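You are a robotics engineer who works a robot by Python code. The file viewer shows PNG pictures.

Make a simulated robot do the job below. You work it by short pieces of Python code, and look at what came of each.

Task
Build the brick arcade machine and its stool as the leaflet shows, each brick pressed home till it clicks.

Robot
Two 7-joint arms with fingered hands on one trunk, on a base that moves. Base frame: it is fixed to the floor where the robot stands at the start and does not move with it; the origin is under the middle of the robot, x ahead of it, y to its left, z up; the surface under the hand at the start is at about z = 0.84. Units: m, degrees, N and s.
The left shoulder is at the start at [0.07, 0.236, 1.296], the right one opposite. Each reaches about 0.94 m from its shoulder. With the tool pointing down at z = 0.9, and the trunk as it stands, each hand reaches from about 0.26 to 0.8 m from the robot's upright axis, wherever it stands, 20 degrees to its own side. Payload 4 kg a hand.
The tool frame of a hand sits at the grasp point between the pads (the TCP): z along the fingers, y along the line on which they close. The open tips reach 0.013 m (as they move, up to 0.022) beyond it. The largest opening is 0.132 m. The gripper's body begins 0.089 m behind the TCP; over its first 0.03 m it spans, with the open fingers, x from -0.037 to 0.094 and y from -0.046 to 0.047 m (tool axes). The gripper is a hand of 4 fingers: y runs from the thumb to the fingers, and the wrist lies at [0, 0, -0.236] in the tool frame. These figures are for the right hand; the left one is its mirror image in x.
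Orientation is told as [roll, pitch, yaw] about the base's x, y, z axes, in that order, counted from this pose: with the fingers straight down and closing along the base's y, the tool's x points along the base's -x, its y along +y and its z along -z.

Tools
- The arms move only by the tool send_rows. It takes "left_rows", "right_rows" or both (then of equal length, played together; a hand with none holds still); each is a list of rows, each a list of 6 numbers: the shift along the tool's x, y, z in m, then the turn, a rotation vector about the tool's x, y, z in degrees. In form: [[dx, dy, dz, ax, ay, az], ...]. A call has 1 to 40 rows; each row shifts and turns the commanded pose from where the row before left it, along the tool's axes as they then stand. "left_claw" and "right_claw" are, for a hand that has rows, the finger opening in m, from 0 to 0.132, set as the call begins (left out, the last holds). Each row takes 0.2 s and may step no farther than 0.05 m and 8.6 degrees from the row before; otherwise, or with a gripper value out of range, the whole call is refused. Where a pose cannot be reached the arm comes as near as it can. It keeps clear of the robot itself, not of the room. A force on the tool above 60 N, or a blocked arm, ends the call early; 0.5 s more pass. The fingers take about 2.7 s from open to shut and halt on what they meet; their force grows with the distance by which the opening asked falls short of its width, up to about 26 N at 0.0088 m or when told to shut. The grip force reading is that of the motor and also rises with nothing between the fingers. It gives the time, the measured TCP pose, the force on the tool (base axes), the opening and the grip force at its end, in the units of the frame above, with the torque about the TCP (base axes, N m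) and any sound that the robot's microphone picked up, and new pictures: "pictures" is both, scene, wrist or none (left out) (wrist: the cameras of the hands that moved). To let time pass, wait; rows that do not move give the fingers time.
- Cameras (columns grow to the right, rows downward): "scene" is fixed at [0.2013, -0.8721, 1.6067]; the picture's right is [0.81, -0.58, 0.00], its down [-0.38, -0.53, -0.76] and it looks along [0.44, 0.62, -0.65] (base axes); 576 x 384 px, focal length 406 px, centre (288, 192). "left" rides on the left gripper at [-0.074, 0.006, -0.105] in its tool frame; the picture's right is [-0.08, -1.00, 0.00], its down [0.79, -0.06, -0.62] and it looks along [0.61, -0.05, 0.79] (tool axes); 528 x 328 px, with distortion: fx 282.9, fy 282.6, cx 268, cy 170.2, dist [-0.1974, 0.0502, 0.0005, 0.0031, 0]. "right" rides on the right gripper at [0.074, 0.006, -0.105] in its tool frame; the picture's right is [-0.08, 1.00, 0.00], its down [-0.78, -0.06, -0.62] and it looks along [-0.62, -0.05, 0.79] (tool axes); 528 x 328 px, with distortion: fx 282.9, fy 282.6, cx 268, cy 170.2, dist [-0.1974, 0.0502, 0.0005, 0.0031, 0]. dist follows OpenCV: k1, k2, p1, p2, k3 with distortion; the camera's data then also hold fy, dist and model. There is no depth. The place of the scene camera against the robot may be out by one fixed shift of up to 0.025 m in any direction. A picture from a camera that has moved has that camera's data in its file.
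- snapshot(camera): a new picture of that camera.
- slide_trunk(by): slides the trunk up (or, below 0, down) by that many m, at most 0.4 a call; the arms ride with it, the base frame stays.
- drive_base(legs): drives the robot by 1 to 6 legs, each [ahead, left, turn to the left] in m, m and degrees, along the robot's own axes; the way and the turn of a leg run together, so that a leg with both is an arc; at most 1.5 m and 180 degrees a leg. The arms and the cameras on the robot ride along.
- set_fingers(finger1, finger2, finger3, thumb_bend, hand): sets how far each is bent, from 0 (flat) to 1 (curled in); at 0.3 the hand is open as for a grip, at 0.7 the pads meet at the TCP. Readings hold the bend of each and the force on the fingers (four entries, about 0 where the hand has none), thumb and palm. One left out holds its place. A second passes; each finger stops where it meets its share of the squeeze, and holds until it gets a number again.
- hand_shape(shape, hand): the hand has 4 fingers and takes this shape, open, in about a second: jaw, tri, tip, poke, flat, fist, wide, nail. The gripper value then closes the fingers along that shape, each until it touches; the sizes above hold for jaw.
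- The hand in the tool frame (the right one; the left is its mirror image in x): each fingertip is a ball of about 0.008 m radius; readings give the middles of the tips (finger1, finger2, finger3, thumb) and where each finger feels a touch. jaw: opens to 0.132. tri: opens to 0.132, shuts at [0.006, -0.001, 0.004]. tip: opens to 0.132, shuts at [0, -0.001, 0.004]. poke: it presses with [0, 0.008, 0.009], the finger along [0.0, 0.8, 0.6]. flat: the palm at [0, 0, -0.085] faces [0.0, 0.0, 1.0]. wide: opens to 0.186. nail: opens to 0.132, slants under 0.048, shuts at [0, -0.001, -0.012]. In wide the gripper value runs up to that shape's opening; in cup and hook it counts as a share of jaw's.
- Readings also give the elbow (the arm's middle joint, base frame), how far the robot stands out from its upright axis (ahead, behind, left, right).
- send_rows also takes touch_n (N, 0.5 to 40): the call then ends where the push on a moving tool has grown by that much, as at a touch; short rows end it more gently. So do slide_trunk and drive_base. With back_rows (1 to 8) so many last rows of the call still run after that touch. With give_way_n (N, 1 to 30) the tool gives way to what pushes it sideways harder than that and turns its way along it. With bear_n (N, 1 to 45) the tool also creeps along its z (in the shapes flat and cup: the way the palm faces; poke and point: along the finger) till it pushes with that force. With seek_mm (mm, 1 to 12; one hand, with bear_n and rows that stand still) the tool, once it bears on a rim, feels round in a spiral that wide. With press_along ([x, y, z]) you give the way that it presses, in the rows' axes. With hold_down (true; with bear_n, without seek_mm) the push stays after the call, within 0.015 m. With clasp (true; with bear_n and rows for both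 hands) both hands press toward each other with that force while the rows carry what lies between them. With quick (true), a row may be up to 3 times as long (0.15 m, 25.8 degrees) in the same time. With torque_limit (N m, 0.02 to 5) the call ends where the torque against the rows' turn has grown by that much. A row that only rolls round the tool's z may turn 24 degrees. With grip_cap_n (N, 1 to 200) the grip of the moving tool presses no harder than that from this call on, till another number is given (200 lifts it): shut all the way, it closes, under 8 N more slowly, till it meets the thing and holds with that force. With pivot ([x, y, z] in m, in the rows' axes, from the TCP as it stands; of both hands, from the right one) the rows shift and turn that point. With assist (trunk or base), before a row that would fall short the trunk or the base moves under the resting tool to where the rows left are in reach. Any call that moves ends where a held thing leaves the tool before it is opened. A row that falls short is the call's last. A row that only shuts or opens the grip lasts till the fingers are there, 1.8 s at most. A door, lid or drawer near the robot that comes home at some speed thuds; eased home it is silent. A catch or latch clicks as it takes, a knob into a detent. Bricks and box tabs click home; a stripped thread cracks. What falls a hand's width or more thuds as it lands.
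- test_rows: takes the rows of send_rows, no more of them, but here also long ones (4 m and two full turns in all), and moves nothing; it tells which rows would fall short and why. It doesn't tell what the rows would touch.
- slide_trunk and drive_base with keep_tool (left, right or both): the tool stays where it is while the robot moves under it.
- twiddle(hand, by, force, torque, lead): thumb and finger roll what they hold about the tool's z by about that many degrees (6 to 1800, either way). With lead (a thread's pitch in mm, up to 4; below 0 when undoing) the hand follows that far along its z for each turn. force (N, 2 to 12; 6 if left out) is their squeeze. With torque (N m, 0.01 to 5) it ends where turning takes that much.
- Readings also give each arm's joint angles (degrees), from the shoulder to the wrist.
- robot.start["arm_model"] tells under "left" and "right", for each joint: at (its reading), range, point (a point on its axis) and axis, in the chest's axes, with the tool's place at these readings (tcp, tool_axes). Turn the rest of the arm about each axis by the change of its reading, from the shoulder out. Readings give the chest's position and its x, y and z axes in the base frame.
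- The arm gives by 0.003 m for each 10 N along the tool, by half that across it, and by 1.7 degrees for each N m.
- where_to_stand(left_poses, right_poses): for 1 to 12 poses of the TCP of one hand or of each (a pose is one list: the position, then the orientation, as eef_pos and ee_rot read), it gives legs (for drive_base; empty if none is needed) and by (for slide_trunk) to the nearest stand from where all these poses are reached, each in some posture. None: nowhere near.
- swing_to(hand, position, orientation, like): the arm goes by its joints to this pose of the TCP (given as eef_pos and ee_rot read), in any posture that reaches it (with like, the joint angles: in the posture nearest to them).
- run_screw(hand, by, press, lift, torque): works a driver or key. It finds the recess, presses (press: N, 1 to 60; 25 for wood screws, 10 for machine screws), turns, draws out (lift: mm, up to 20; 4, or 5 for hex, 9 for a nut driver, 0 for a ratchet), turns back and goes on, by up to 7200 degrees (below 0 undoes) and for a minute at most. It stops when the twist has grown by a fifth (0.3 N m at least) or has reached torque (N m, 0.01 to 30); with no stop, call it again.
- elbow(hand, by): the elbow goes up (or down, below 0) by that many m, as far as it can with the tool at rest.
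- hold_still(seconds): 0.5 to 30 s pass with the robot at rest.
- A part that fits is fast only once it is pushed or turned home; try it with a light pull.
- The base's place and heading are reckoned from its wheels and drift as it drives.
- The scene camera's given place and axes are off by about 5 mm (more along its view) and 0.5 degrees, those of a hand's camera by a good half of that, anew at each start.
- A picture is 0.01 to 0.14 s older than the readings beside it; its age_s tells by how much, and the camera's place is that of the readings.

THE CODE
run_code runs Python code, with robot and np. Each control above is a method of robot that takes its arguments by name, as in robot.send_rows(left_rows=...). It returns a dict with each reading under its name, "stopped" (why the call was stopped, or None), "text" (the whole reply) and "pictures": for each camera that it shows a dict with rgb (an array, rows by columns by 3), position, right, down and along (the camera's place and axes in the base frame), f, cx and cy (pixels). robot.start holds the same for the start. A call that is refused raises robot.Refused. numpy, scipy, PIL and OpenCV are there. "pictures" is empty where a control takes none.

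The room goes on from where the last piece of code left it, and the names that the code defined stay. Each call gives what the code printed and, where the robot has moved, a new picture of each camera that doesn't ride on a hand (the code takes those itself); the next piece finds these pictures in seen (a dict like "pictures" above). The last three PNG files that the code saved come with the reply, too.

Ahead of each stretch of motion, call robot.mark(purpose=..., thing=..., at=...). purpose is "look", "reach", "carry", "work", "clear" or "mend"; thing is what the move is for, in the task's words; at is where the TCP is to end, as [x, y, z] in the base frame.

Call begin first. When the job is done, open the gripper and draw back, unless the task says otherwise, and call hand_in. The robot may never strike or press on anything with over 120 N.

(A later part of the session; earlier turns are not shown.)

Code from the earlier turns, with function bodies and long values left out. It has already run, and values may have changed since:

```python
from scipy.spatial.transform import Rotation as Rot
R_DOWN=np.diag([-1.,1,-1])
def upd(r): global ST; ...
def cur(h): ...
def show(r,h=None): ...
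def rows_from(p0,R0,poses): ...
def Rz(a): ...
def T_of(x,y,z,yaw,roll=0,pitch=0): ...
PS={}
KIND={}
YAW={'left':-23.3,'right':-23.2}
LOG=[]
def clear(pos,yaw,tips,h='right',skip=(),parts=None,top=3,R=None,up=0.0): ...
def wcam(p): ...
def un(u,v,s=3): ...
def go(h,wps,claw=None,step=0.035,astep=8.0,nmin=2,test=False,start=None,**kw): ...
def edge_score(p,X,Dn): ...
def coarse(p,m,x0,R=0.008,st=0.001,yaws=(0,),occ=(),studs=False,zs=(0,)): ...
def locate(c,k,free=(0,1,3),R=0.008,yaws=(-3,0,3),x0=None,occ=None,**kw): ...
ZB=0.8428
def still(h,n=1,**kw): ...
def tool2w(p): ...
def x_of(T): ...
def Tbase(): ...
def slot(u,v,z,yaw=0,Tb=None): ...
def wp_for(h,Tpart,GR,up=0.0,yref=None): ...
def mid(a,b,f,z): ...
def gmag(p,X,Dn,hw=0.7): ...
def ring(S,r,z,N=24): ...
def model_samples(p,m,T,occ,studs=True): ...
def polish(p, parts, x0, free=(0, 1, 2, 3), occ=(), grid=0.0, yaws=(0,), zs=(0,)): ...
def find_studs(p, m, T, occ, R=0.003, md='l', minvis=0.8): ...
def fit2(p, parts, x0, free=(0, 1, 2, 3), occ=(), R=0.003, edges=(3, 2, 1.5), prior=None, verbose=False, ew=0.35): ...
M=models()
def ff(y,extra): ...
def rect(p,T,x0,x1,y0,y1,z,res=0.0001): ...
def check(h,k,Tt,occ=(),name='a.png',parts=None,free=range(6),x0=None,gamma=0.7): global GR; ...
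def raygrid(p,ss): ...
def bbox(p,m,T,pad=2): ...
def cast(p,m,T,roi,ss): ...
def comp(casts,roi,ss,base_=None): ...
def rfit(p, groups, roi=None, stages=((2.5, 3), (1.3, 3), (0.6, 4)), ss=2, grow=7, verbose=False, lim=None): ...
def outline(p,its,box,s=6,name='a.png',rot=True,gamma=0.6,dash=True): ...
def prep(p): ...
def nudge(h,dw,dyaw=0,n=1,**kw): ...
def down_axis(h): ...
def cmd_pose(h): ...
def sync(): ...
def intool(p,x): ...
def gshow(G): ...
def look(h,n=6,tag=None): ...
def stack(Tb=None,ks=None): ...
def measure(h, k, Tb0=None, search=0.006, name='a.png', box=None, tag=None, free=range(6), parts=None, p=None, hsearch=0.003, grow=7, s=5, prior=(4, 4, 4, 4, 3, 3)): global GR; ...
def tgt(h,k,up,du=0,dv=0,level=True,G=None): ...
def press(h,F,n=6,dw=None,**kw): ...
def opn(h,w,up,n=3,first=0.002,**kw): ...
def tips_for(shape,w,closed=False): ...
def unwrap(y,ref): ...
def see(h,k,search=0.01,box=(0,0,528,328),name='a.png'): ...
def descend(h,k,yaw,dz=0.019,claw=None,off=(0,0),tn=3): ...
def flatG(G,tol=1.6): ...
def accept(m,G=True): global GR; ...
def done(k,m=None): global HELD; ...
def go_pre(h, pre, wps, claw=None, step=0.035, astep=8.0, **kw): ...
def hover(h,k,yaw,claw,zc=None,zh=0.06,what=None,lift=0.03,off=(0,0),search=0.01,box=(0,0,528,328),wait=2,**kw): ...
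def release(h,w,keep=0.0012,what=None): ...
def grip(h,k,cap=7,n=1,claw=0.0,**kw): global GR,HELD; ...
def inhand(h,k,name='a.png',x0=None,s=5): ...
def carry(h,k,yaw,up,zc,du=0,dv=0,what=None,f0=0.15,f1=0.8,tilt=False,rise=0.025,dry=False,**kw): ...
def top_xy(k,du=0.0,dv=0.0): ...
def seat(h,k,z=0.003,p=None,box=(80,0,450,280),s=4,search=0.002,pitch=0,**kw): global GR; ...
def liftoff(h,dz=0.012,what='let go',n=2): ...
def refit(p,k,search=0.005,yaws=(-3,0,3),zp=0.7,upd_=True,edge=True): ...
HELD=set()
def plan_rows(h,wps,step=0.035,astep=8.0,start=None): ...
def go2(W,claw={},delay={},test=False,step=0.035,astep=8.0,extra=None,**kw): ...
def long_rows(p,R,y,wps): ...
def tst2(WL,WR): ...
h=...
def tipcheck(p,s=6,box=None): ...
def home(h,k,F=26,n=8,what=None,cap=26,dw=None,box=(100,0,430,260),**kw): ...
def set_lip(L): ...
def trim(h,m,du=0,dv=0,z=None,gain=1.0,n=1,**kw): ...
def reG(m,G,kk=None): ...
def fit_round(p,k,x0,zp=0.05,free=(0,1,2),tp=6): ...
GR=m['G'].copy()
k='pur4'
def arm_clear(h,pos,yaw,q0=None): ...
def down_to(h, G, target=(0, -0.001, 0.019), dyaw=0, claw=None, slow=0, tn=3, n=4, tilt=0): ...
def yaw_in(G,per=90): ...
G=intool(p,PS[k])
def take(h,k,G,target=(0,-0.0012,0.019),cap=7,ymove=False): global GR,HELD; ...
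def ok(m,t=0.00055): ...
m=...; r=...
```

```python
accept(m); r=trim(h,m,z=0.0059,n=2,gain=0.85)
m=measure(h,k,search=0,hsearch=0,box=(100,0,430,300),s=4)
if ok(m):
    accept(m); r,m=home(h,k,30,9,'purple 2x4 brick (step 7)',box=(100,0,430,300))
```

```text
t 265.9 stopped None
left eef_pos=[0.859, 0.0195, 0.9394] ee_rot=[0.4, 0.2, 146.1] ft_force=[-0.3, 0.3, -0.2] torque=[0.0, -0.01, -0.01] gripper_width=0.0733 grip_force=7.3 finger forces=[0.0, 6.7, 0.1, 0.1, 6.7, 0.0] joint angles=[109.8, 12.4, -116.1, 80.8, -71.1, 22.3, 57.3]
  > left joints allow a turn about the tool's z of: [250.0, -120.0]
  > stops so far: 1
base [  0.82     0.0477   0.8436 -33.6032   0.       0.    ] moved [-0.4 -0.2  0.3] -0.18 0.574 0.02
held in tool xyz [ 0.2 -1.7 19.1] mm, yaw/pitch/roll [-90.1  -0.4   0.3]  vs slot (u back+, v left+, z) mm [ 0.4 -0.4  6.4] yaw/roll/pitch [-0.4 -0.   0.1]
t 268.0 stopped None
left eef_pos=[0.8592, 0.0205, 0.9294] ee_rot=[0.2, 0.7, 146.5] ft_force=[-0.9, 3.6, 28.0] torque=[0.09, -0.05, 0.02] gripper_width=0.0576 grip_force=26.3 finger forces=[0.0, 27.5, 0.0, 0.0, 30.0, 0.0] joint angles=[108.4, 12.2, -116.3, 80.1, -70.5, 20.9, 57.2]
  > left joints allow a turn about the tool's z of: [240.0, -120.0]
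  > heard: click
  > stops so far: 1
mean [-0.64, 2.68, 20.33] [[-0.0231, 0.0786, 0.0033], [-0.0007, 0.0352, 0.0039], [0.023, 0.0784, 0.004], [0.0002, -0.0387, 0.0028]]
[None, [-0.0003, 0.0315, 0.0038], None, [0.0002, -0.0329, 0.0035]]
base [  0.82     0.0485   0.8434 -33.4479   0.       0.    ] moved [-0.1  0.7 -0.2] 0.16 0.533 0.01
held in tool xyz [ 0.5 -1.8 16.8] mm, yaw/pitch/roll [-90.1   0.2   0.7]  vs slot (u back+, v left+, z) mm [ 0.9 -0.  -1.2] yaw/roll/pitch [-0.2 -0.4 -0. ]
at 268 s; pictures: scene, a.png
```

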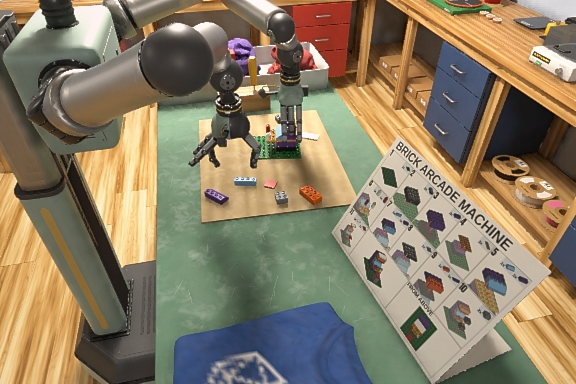

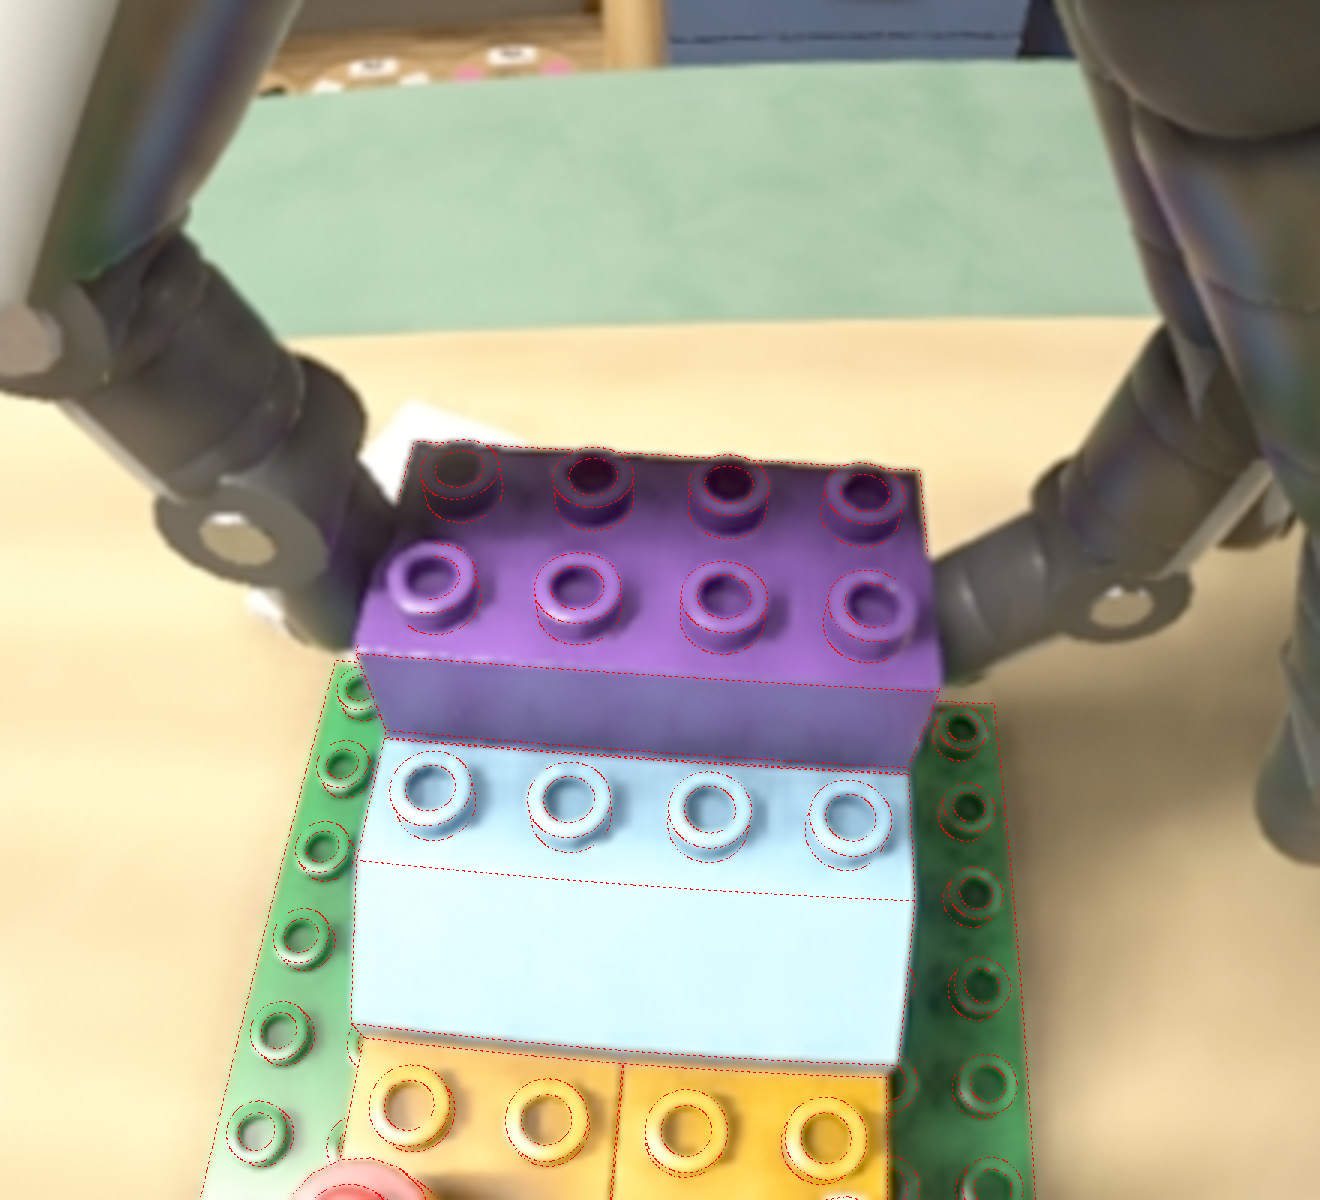

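```python
done(k,m); release(h,0.082,what='purple 2x4 brick (step 7)')
k='blue14'; P=PS[k]; print(clear(np.r_[P[:2],ZB+0.019],51,tips_for('tip',0.076),skip=(k,)),clear(np.r_[P[:2],ZB+0.019],51,tips_for('tip',0.06,True),skip=(k,)))
Pb=PS['blk44']
a=np.r_[cur('left')[0],YAW['left'],0,0]; w=np.array([Pb[0],Pb[1],ZB+0.06,108,0,0]); b=np.r_[cur('right')[0],YAW['right'],0,0]; w2=np.array([P[0],P[1],ZB+0.056,51,0,0])
W={'left':[mid(a,w,0,a[2]+0.028),mid(a,w,0.25,0.968),mid(a,w,0.7,0.945),w],'right':[mid(b,w2,0.7,0.94),w2]}
r=go2(W,delay={'right':4},test=True)
if 'every row' in r['text']:
    robot.mark(purpose='reach',thing='blue 1x4 brick',at=[float(P[0]),float(P[1]),ZB+0.019])
    r=go2(W,delay={'right':4}); show(r)
    h='right'; p=see(h,k,0.008)
```

```text
t 270.6 stopped None
left eef_pos=[0.8604, 0.0194, 0.9323] ee_rot=[0.3, 0.2, 146.3] ft_force=[0.1, 0.5, 0.6] torque=[-0.01, 0.01, 0.01] gripper_width=0.0806 grip_force=0.0 finger forces=[0.0, 0.0, 0.1, 0.1, 0.1, 0.0] joint angles=[108.7, 12.3, -115.9, 80.2, -71.0, 21.5, 57.1]
  > left joints allow a turn about the tool's z of: [250.0, -120.0]
  > stops so far: 1
[[-0.0223, 0.1003, -0.0095], [0.0, 0.0492, 0.0055], [0.0225, 0.0994, -0.0106], [0.0001, -0.0515, 0.0028]]
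[(np.float64(4.5), 'redt', 3, 2), (np.float64(14.6), 'psl', 0, 2), (np.float64(56.9), 'grey1', 3, 1)] [(np.float64(9.9), 'psl', 0, 2), (np.float64(10.9), 'redt', 3, 2), (np.float64(59.6), 'grey1', 3, 1)]
10 rows; every row is in reach
left fingertips at the last pose, as now bent (base frame): [[0.65, 0.24, 0.908], [0.705, 0.234, 0.894], [0.664, 0.197, 0.908], [0.8, 0.265, 0.896]]
right fingertips at the last pose, as now bent (base frame): [[0.544, -0.007, 0.91], [0.603, -0.026, 0.893], [0.573, 0.028, 0.91], [0.676, -0.085, 0.895]]
t 273.9 stopped None
left eef_pos=[0.7542, 0.2479, 0.8988] ee_rot=[-0.2, 0.1, 108.1] ft_force=[-0.6, 0.2, 1.0] torque=[-0.01, -0.01, 0.01] gripper_width=0.0809 grip_force=0.0 finger forces=[0.1, 0.0, 0.0, 0.0, 0.0, 0.1] joint angles=[118.9, 48.3, -126.8, 130.9, -67.0, 4.7, 29.0]
right eef_pos=[0.6369, -0.0523, 0.9001] ee_rot=[-0.1, 0.0, 51.0] ft_force=[0.0, 1.3, -0.8] torque=[-0.01, -0.01, 0.03] gripper_width=0.0767 grip_force=0.1 finger forces=[0.0, 0.0, 0.1, 0.0, 0.0, 0.1] joint angles=[112.3, 22.8, -116.6, 122.0, -64.5, 8.2, 22.0]
  > left joints allow a turn about the tool's z of: [200.0, -140.0]
  > right joints allow a turn about the tool's z of: [150.0, -200.0]
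  > stops so far: 1
blue14 edge [  0.6371  -0.0553   0.8428 -39.2331] render [  0.6364  -0.0558   0.8446 -39.484 ] moved [-2.1 -1.4  1.8] 0.427 0.16
    in tool xyz [ 3.  -1.7 55.5] mm, yaw/pitch/roll [-90.5   0.1  -0. ]
at 274 s; pictures: scene, a.png
```

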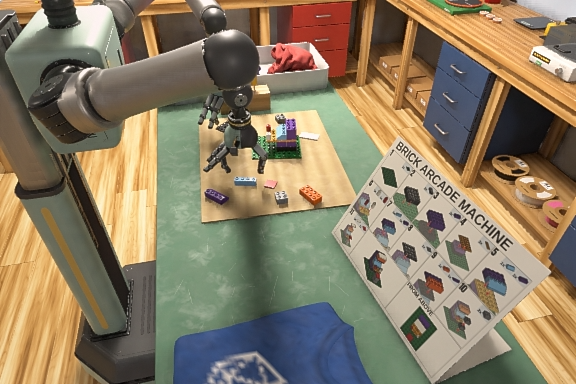

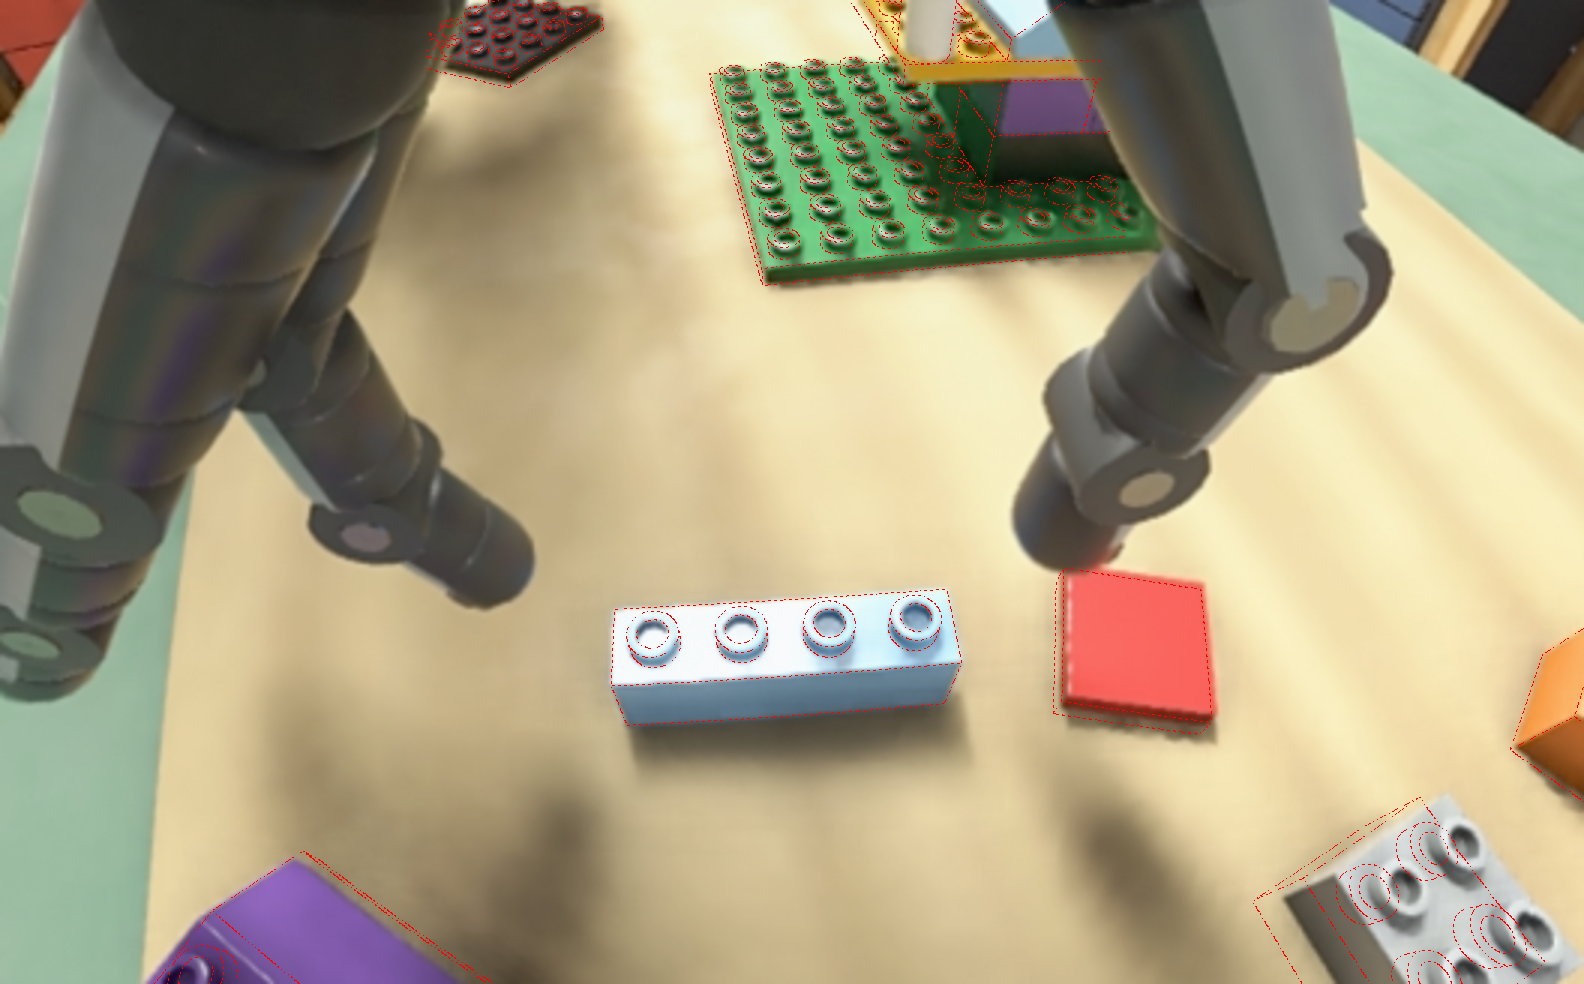

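```python
refit(p,'redt',0.004,zp=2); refit(p,'grey1',0.008,zp=2); refit(p,k,0.002,zp=3)
G=intool(p,PS[k]); r=down_to(h,G,(0.0003,-0.001,0.0195),yaw_in(G))
p=see(h,k,0.004,(90,40,440,260),'b.png'); G=intool(p,PS[k])
```

```text
redt edge [  0.6948  -0.1034   0.8435 -54.0343] render [  0.6937  -0.1035   0.845  -54.0079] moved [ 0.7 -0.1  1.5] 0.572 0.15 | in tool xyz [  4.1 -76.3  55.2] mm, yaw/pitch/roll [-105.     0.1   -0. ]
grey1 edge [  0.6816  -0.1783   0.8428 -21.384 ] render [  0.6801  -0.1773   0.845  -21.5193] moved [ 3.3 -3.6  2.2] 0.367 0.04 | in tool xyz [  70.  -112.1   55.3] mm, yaw/pitch/roll [-72.5   0.1   0. ]
blue14 edge [  0.6364  -0.0558   0.8446 -39.2726] render [  0.6361  -0.0561   0.8454 -39.5267] moved [-0.3 -0.3  0.8] 0.418 0.04 | in tool xyz [ 3.4 -1.7 54.7] mm, yaw/pitch/roll [-90.5   0.1  -0. ]
t 275.7 stopped None
right eef_pos=[0.6367, -0.0579, 0.8638] ee_rot=[0.0, 0.0, 50.5] ft_force=[-0.1, 0.0, 0.2] torque=[0.03, 0.01, 0.0] gripper_width=0.0767 grip_force=0.0 finger forces=[0.0, 0.0, 0.0, 0.1, 0.0, 0.0] joint angles=[108.1, 22.5, -119.0, 120.5, -63.0, 3.6, 20.7]
  > right joints allow a turn about the tool's z of: [150.0, -200.0]
  > stops so far: 1
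blue14 edge [  0.637   -0.0573   0.8454 -39.2943] render [  0.6373  -0.0569   0.8445 -39.4522] moved [ 1.2 -0.9 -0.9] 0.443 0.02
    in tool xyz [-1.2  0.1 19.3] mm, yaw/pitch/roll [-90.   0.   0.]
at 276 s; pictures: scene, b.png
```

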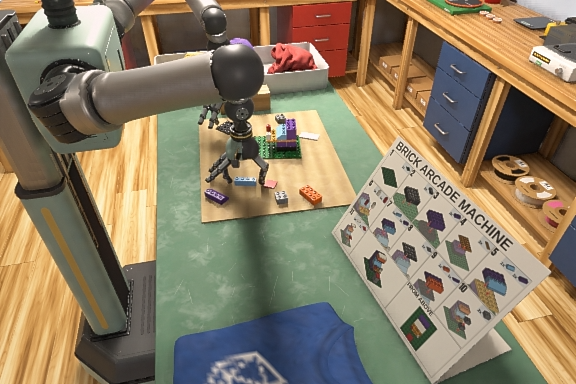

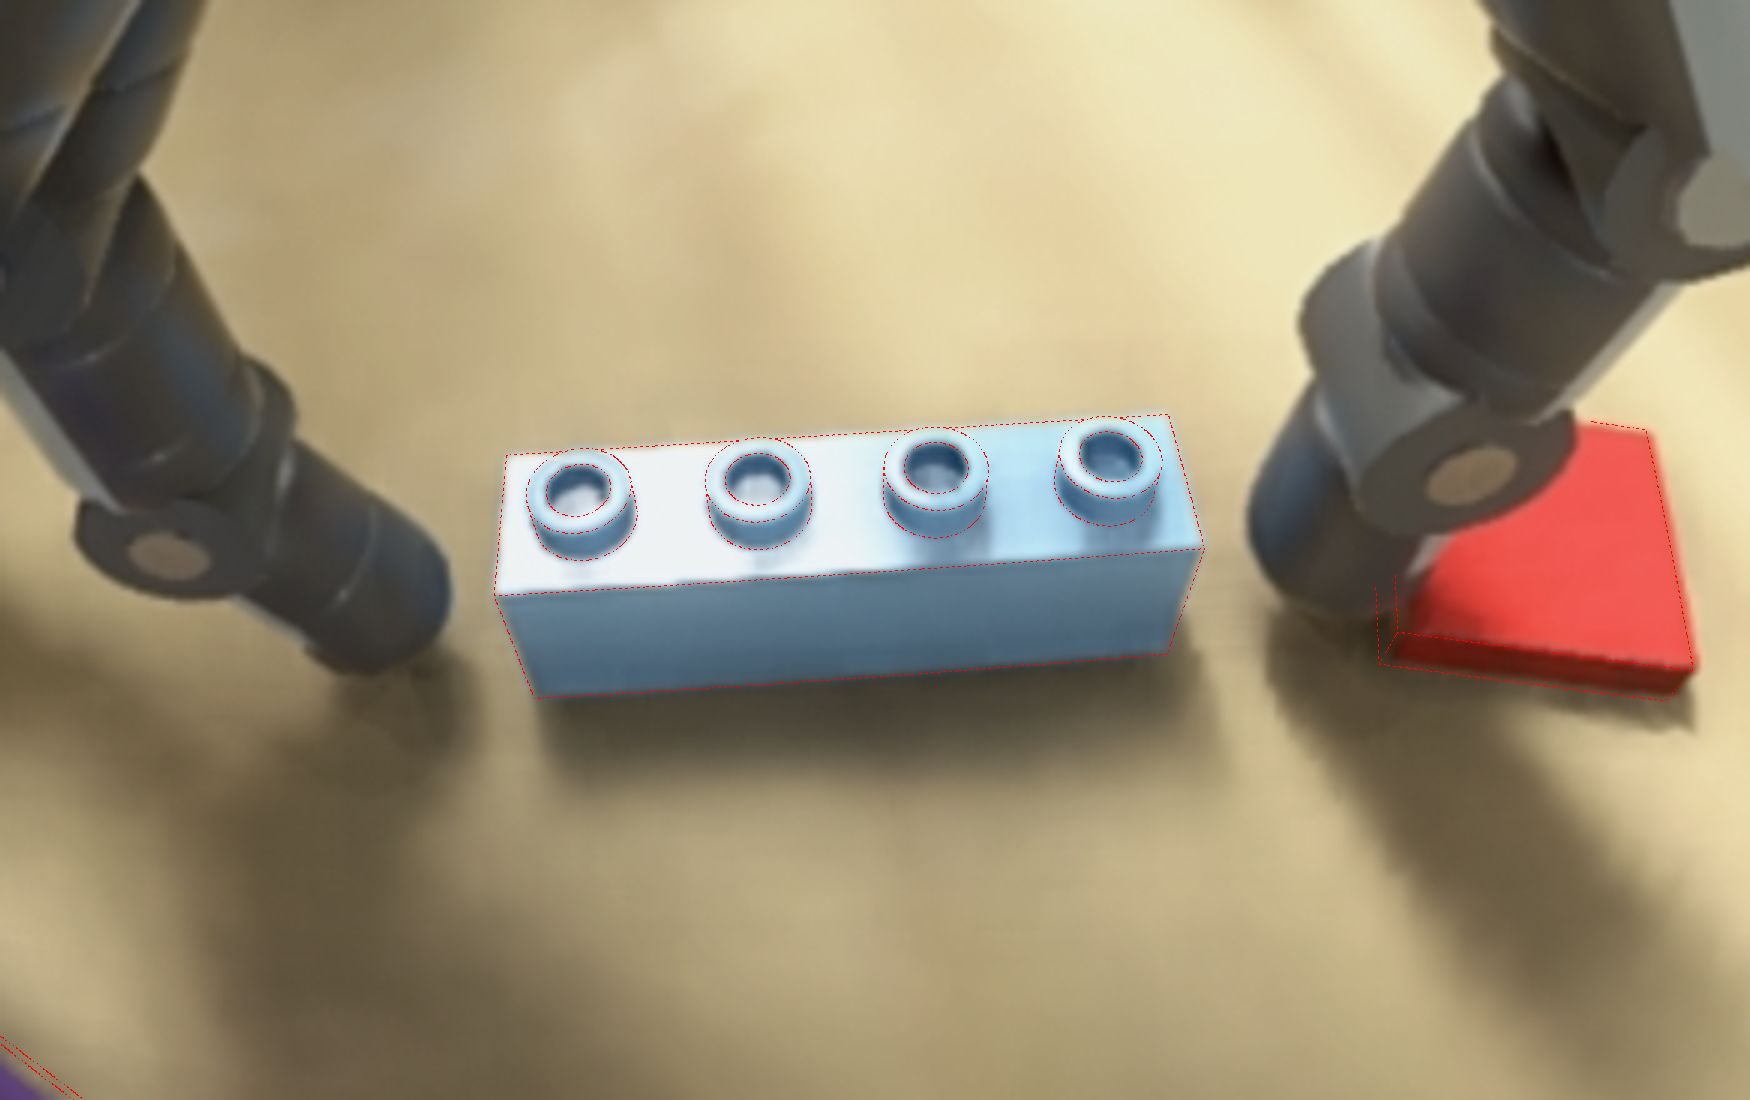

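```python
r=take(h,k,G,target=(-0.0006,-0.0012,0.019),cap=6)
PS['base'][:4]=[0.818,0.0485,0.845,-33.7]; sync()
if 0.05<r[h+'_gripper_width']<0.07:
    r=carry(h,k,-34,0.027,0.975,du=-0.004,what='blue 1x4 brick',rise=0.04,f0=0.25,f1=0.85)
    if not r['stopped']: m=measure(h,k,box=(100,0,430,300),s=4)
```

```text
t 277.2 stopped None
right eef_pos=[0.6365, -0.0579, 0.864] ee_rot=[0.0, 0.0, 50.5] ft_force=[-0.1, 0.2, 0.0] torque=[-0.03, 0.02, -0.01] gripper_width=0.0591 grip_force=5.6 finger forces=[0.0, 5.4, 0.0, 0.0, 5.4, 0.0] joint angles=[108.1, 22.6, -119.0, 120.5, -63.0, 3.6, 20.7]
  > right joints allow a turn about the tool's z of: [150.0, -200.0]
  > stops so far: 1
[[0.0237, 0.0956, -0.006], [0.0, 0.036, 0.0048], [-0.0233, 0.0946, -0.0062], [0.0004, -0.0392, 0.003]] [None, [0.0005, 0.0306, 0.0046], None, [-0.0006, -0.0333, 0.0023]]
to [  0.8343   0.039    0.9617 -33.7478   0.       0.    ]
t 280.4 stopped None
right eef_pos=[0.836, 0.0395, 0.962] ee_rot=[0.0, -0.1, -33.9] ft_force=[-0.4, 0.1, 0.4] torque=[0.02, 0.0, -0.01] gripper_width=0.0736 grip_force=6.1 finger forces=[0.0, 5.3, 0.0, 0.0, 5.4, 0.0] joint angles=[111.3, -8.0, -114.1, 68.5, -72.2, 29.2, 87.2]
  > right joints allow a turn about the tool's z of: [90.0, -170.0]
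  > stops so far: 1
[[0.0226, 0.0777, 0.0042], [-0.0001, 0.0367, 0.0054], [-0.0228, 0.0779, 0.0037], [0.0004, -0.0392, 0.003]]
base [  0.8191   0.0475   0.8452 -33.7602   0.       0.    ] moved [ 1.1 -1.   0.2] -0.06 0.55 0.07
held in tool xyz [-1.2 -1.2 18.2] mm, yaw/pitch/roll [-89.5  -1.6  -0.2]  vs slot (u back+, v left+, z) mm [-4.2  1.6 28.3] yaw/roll/pitch [ 0.4  1.6 -0.1]
at 280 s; pictures: scene, a.png
```

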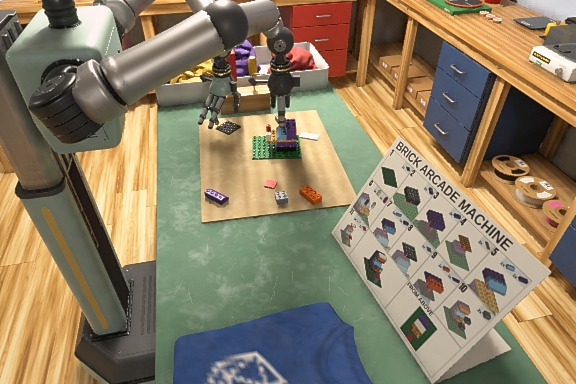

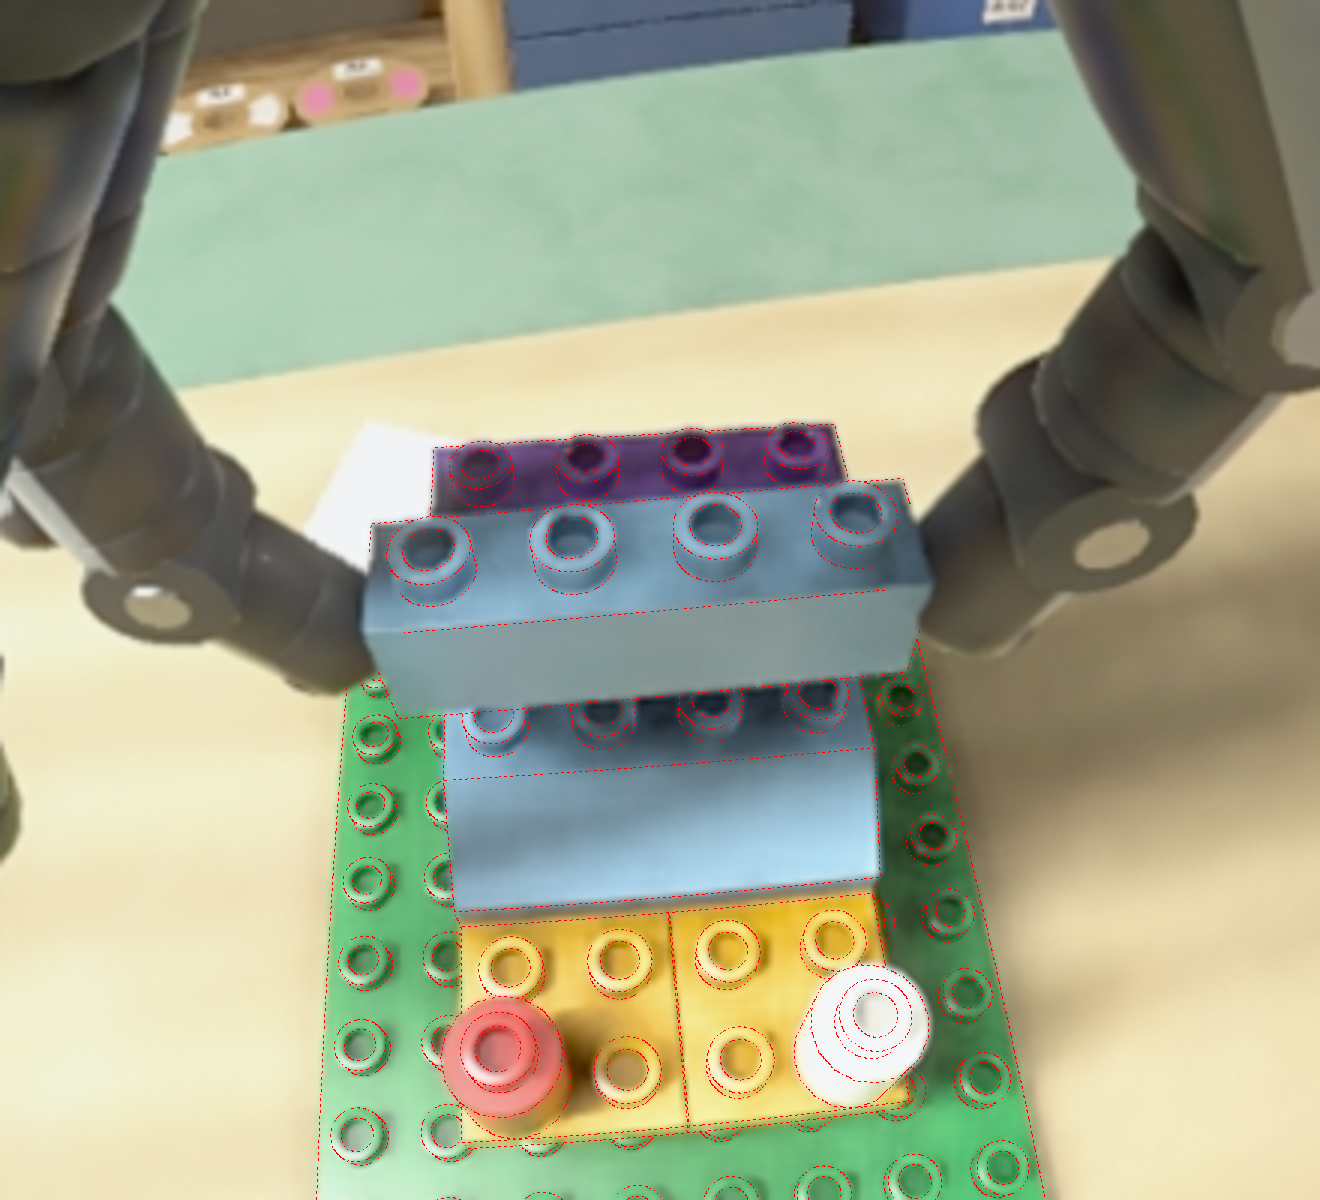

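```python
accept(m); GR=m['G'].copy(); r=trim(h,m,du=-0.0008,z=0.0066,n=3)
m=measure(h,k,search=0.002,hsearch=0,box=(100,0,430,300),s=4)
```

```text
t 281.5 stopped None
right eef_pos=[0.8375, 0.0361, 0.9391] ee_rot=[-0.1, -0.2, -34.3] ft_force=[0.2, 0.3, -0.1] torque=[0.01, 0.0, 0.0] gripper_width=0.0736 grip_force=5.6 finger forces=[0.0, 5.4, 0.1, 0.0, 5.4, 0.0] joint angles=[109.0, -7.9, -114.8, 68.4, -71.0, 27.1, 87.7]
  > right joints allow a turn about the tool's z of: [90.0, -290.0]
  > stops so far: 1
base [  0.82     0.0467   0.8444 -33.7522   0.       0.    ] moved [ 0.9 -0.8 -0.7] 0.01 0.539 0.14
held in tool xyz [-1.2 -1.3 18.3] mm, yaw/pitch/roll [-89.6  -1.8  -0.4]  vs slot (u back+, v left+, z) mm [-2.3 -0.4  6. ] yaw/roll/pitch [-0.1  1.9 -0.2]
at 282 s; pictures: scene, a.png
```

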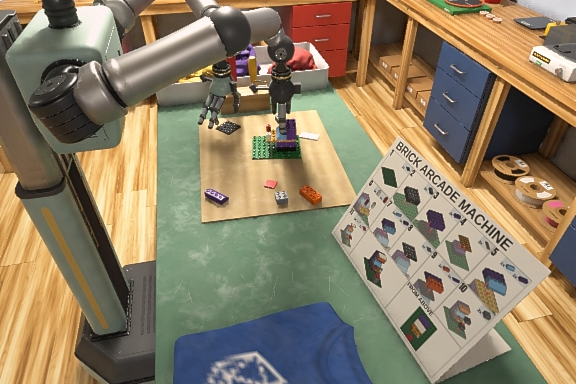

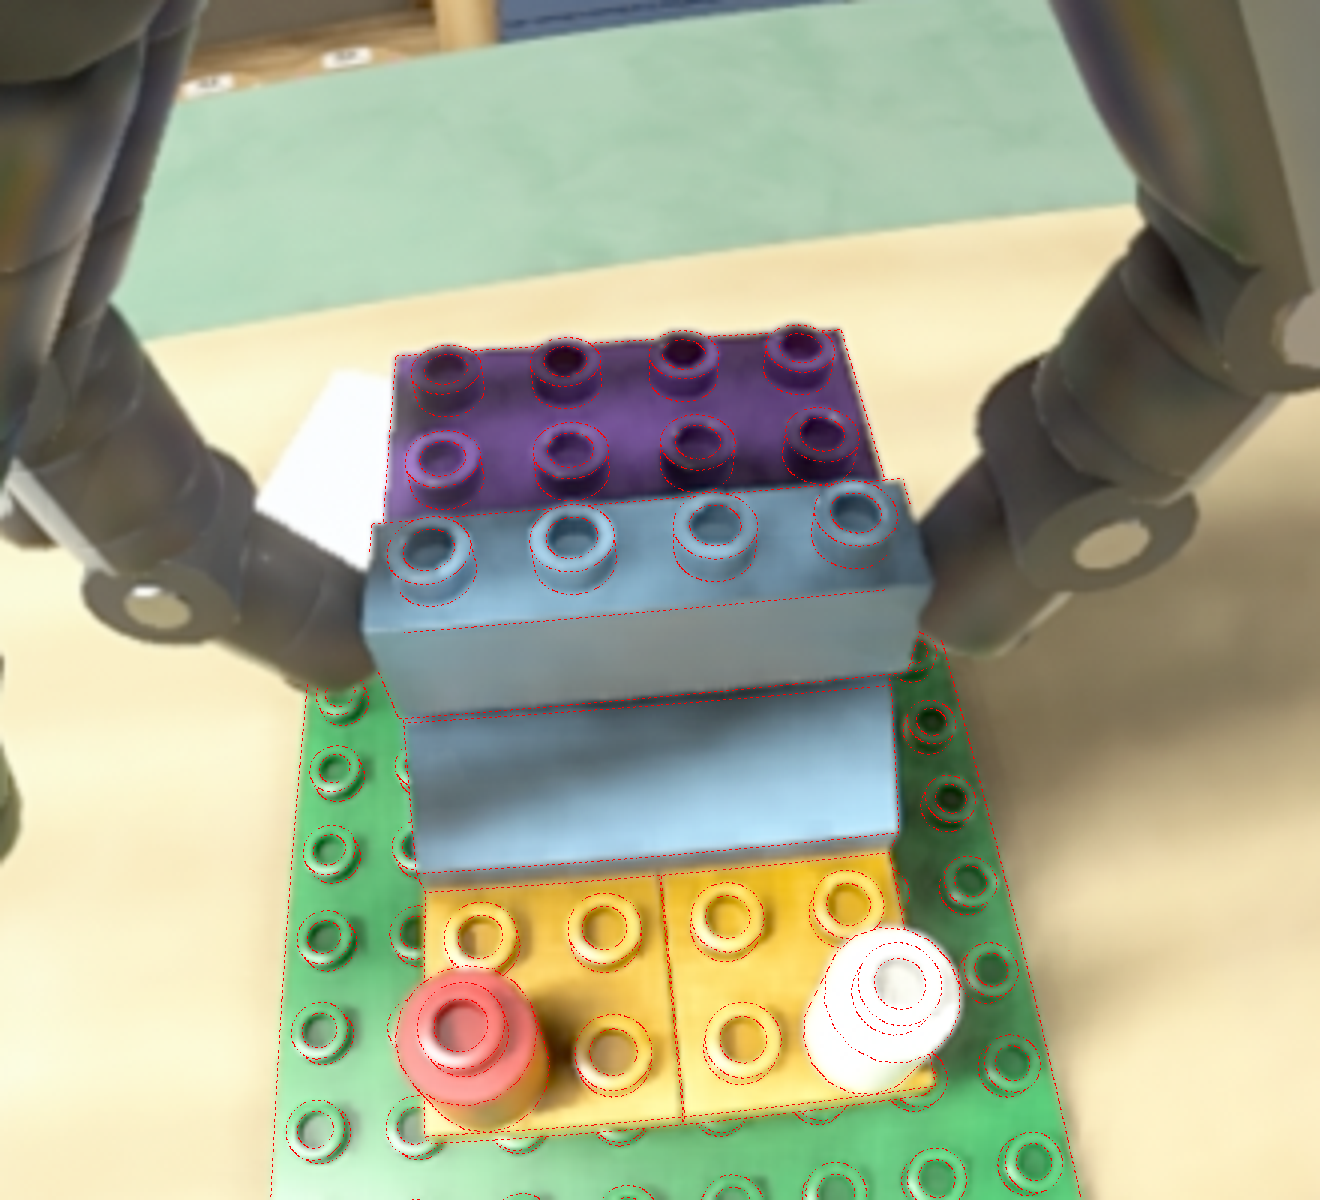

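```python
def trim6(h,m,du=0,dv=0,z=None,gain=1.0,n=2,level=1.0,**kw):
    d=m['d']; Rb=Rz(m['xb'][3]); dw=Rb@np.array([du-d[0],dv-d[1],0 if z is None else z-d[2]])*gain
    Rd=T_of(0,0,0,0 if M[KIND[k]]['rnd'] else d[3],0,0)[:3,:3]; zk=T_of(*m['xk'])[:3,2]; tv=np.cross(zk,[0,0,1.])*level
    rv=tv+np.array([0,0,0 if M[KIND[k]]['rnd'] else -np.radians(d[3])]); dR=Rot.from_rotvec(rv).as_matrix()
    off=m['xk'][:3]-m['p']['tcp']; dw=dw+off-dR@off; R=cur(h)[1]
    poses=[(R.T@dw*(i+1)/n,Rot.from_rotvec(R.T@rv*(i+1)/n).as_matrix()) for i in range(n)]
    r=upd(robot.send_rows(**{h+'_rows':rows_from(np.zeros(3),np.eye(3),poses)},**kw)); show(r,h); return r
accept(m,G=False); GR=m['G'].copy(); r=trim6(h,m,du=-0.0004,z=0.0058,level=0.85)
m=measure(h,k,search=0,hsearch=0,box=(100,0,430,300),s=4)
```

```text
t 282.3 stopped None
right eef_pos=[0.8376, 0.0341, 0.9394] ee_rot=[1.6, -0.1, -34.4] ft_force=[-0.4, 0.7, 0.2] torque=[-0.04, -0.01, -0.03] gripper_width=0.0736 grip_force=5.6 finger forces=[0.0, 5.5, 0.0, 0.1, 5.4, 0.0] joint angles=[108.6, -6.0, -113.9, 70.0, -69.8, 25.9, 88.2]
  > right joints allow a turn about the tool's z of: [90.0, -290.0]
  > stops so far: 1
base [  0.8185   0.0467   0.8454 -33.7849   0.       0.    ] moved [-1.5  0.   1. ] -0.03 0.543 0.09
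held in tool xyz [-1.8 -1.6 18.6] mm, yaw/pitch/roll [-90.2  -2.5   0.3]  vs slot (u back+, v left+, z) mm [ 0.7 -0.9  5. ] yaw/roll/pitch [-0.8  0.9  0.4]
at 282 s; pictures: scene, a.png
```

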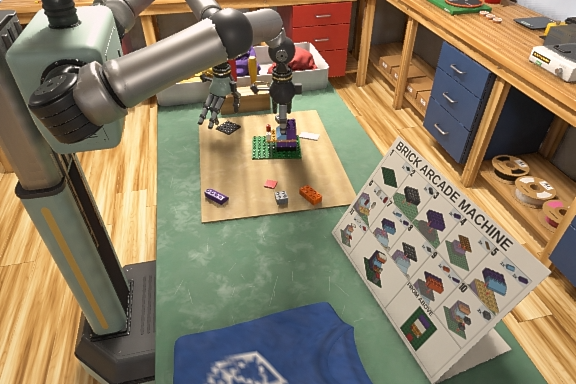

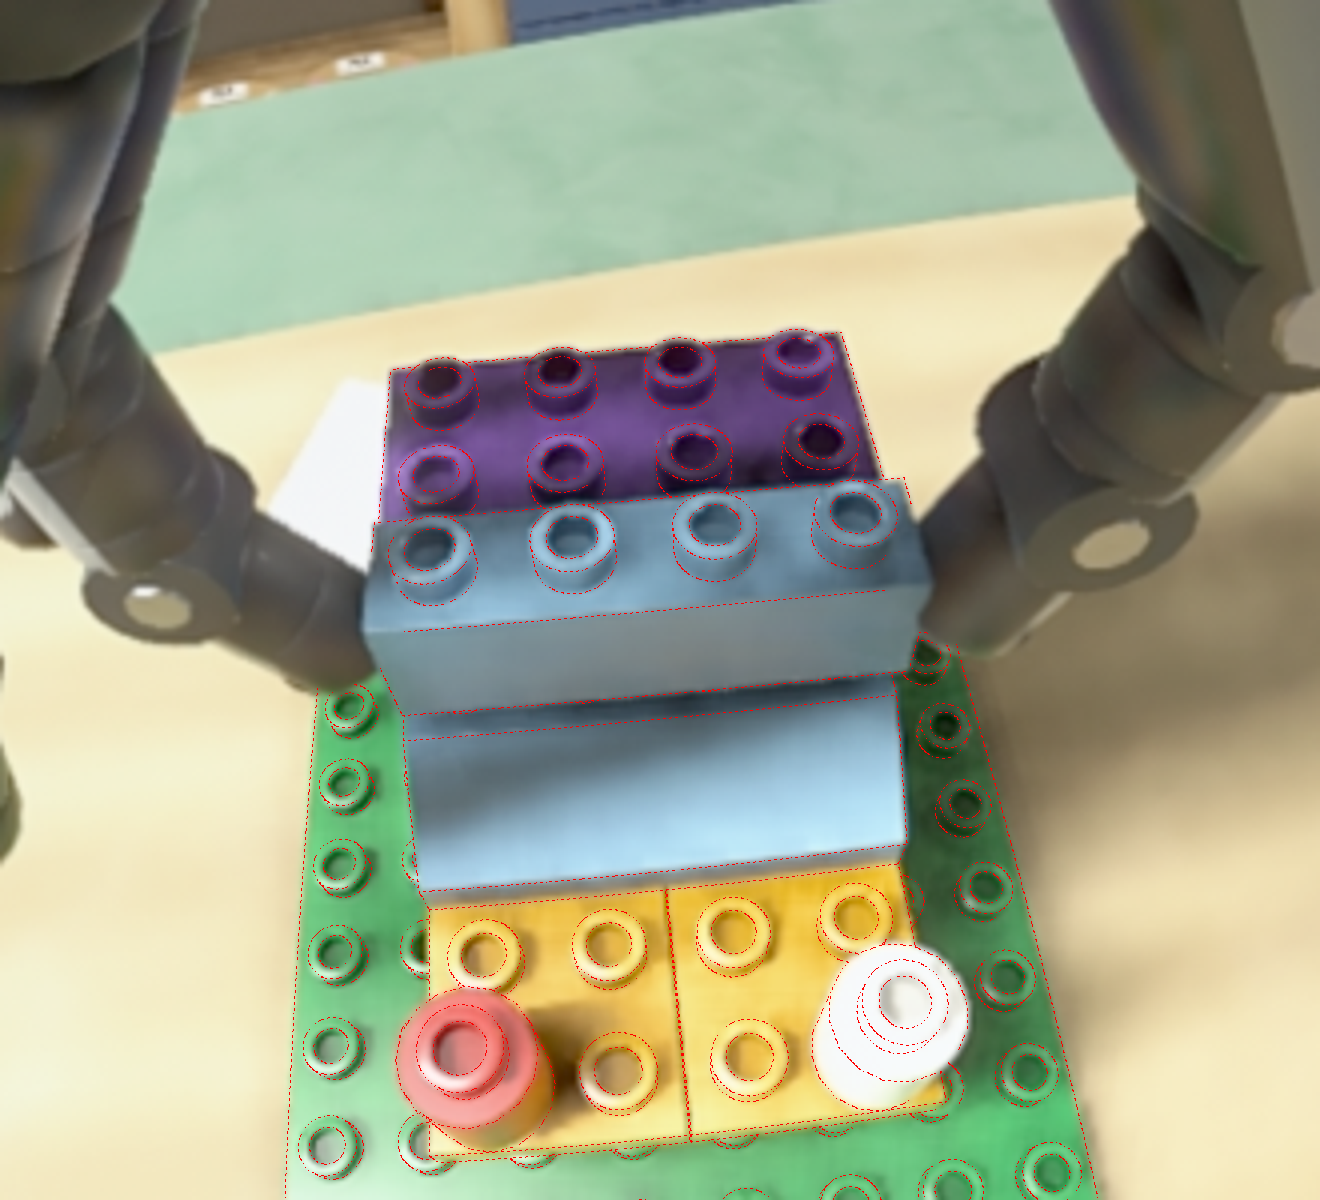

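```python
G0=intool(LOG[-2],x_of(tool2w(LOG[-2])@np.eye(4))); 
def Gof(x,y,z,yaw,pitch,roll):
    G=np.eye(4); G[:3,:3]=R_DOWN@Rot.from_euler('ZYX',[yaw,pitch,roll],degrees=True).as_matrix(); G[:3,3]=np.array([x,y,z])/1000; return G
G0=Gof(-1.35,-1.35,18.35,-89.8,-1.9,-0.15); m2=reG(m,G0)
accept(m2,G=False); GR=G0.copy(); m2['d'][3]=0; r=trim(h,m2,du=min(0,m2['d'][0]),z=m2['d'][2],n=2,gain=0.85)
m=measure(h,k,search=0,hsearch=0,box=(100,0,430,300),s=4); m2=reG(m,G0)
```

```text
with in tool xyz [-1.4 -1.4 18.4] mm, yaw/pitch/roll [-89.8  -1.9  -0.1] -> [ 0.3 -0.6  5.2] [-0.4  0.3 -0. ]
t 283.2 stopped None
right eef_pos=[0.8378, 0.0353, 0.9401] ee_rot=[1.7, -0.1, -34.2] ft_force=[-0.1, 0.5, 0.5] torque=[0.01, 0.0, 0.04] gripper_width=0.0736 grip_force=5.8 finger forces=[0.0, 5.3, 0.0, 0.1, 5.5, 0.0] joint angles=[108.7, -6.1, -113.9, 69.9, -69.9, 26.0, 88.1]
  > right joints allow a turn about the tool's z of: [90.0, -290.0]
  > stops so far: 1
base [  0.8184   0.0472   0.8452 -33.6739   0.       0.    ] moved [-0.1  0.5 -0.2] 0.11 0.535 0.06
held in tool xyz [-1.7 -1.5 18.5] mm, yaw/pitch/roll [-90.   -2.1   0.3]  vs slot (u back+, v left+, z) mm [ 0.5 -0.   6. ] yaw/roll/pitch [-0.5  0.4  0.4]
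with in tool xyz [-1.4 -1.4 18.4] mm, yaw/pitch/roll [-89.8  -1.9  -0.1] -> [0.1 0.1 6.1] [-0.3  0.2 -0. ]
at 283 s; pictures: scene, a.png
```

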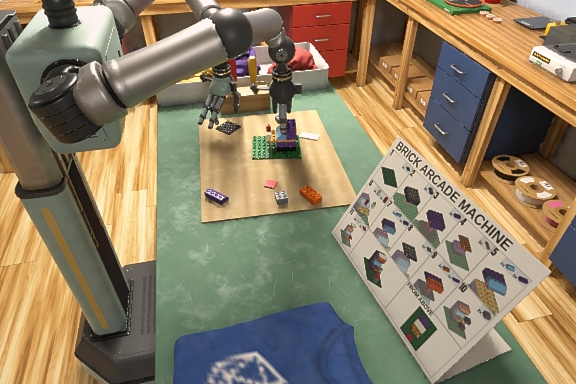

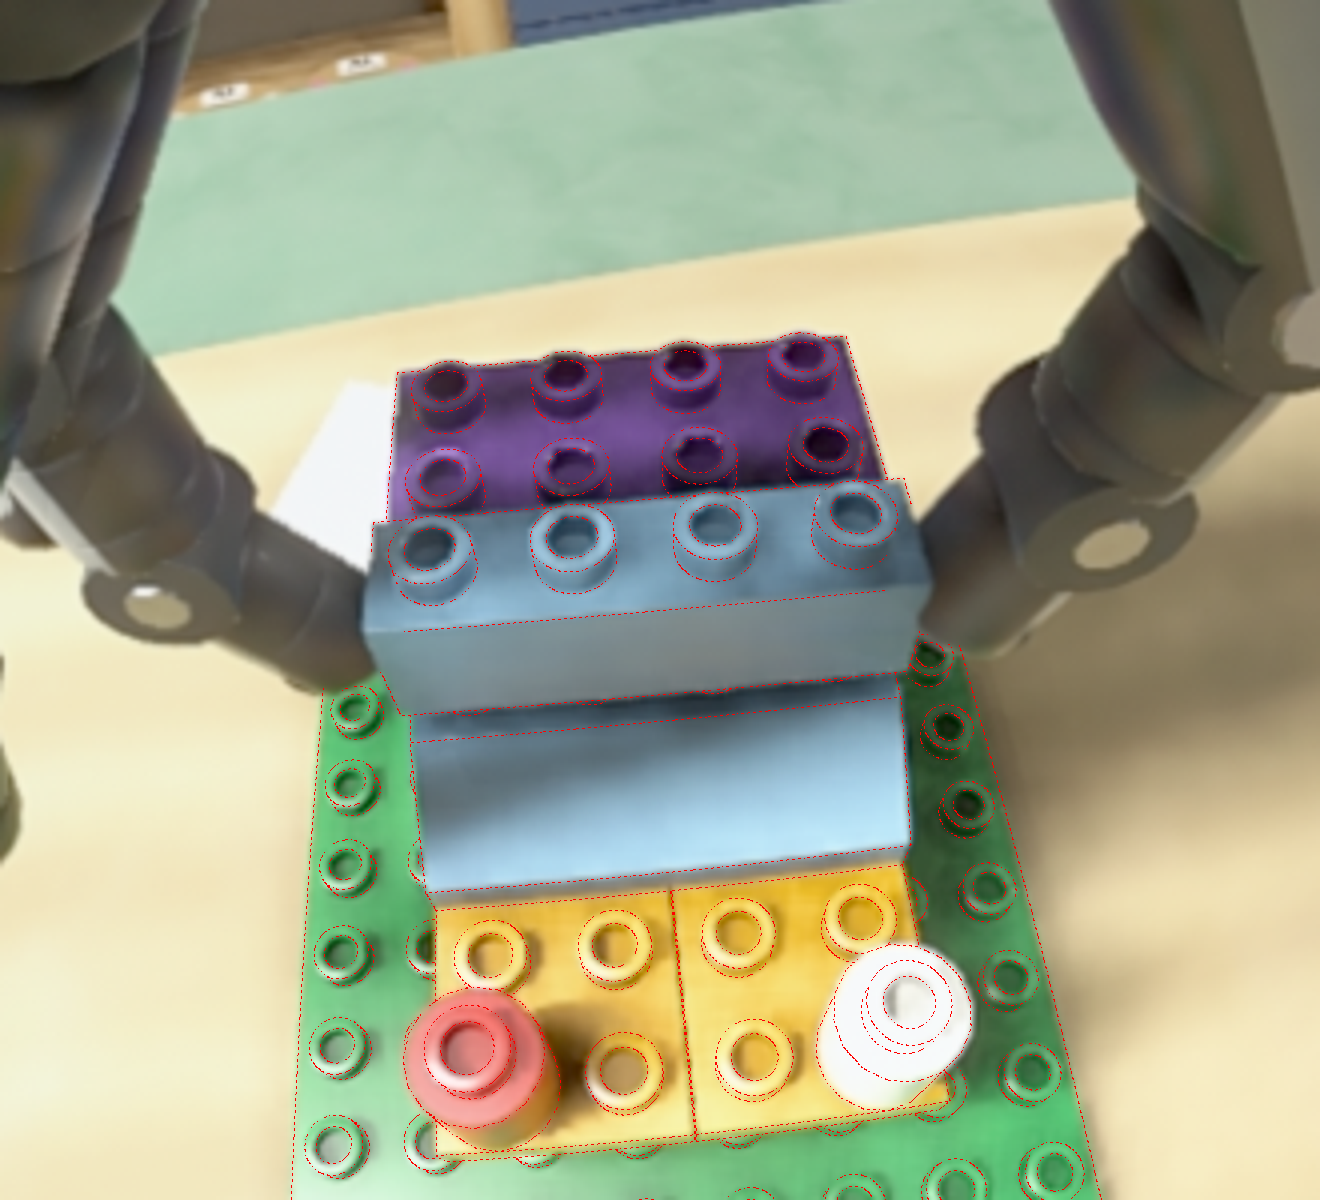

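```python
accept(m,G=False); r,m=home(h,k,20,9,'blue 1x4 brick',cap=20,box=(100,0,430,300))
```

```text
t 285.1 stopped None
right eef_pos=[0.8385, 0.0353, 0.9308] ee_rot=[1.4, -0.4, -34.3] ft_force=[-2.2, 0.9, 18.2] torque=[-0.18, 0.13, 0.07] gripper_width=0.0572 grip_force=20.0 finger forces=[0.0, 20.6, 0.0, 0.0, 22.0, 0.1] joint angles=[107.6, -6.7, -114.5, 68.8, -69.6, 25.4, 87.7]
  > right joints allow a turn about the tool's z of: [90.0, -290.0]
  > heard: click
  > stops so far: 1
mean [-1.38, 0.42, 14.11] [[0.0226, 0.0777, 0.0042], [0.0003, 0.036, 0.0044], [-0.0228, 0.0779, 0.0037], [0.0, -0.0385, 0.0028]]
[None, [-0.0006, 0.0312, 0.0046], None, [0.0008, -0.0318, 0.0025]]
base [  0.8189   0.0474   0.8445 -33.7641   0.       0.    ] moved [ 0.5  0.2 -0.7] -0.09 0.537 0.04
held in tool xyz [-0.9 -1.6 16.2] mm, yaw/pitch/roll [89.7  2.4  1.2]  vs slot (u back+, v left+, z) mm [ 0.  -0.3 -0.3] yaw/roll/pitch [-0.8 -1.   0.8]
at 285 s; pictures: scene, a.png
```

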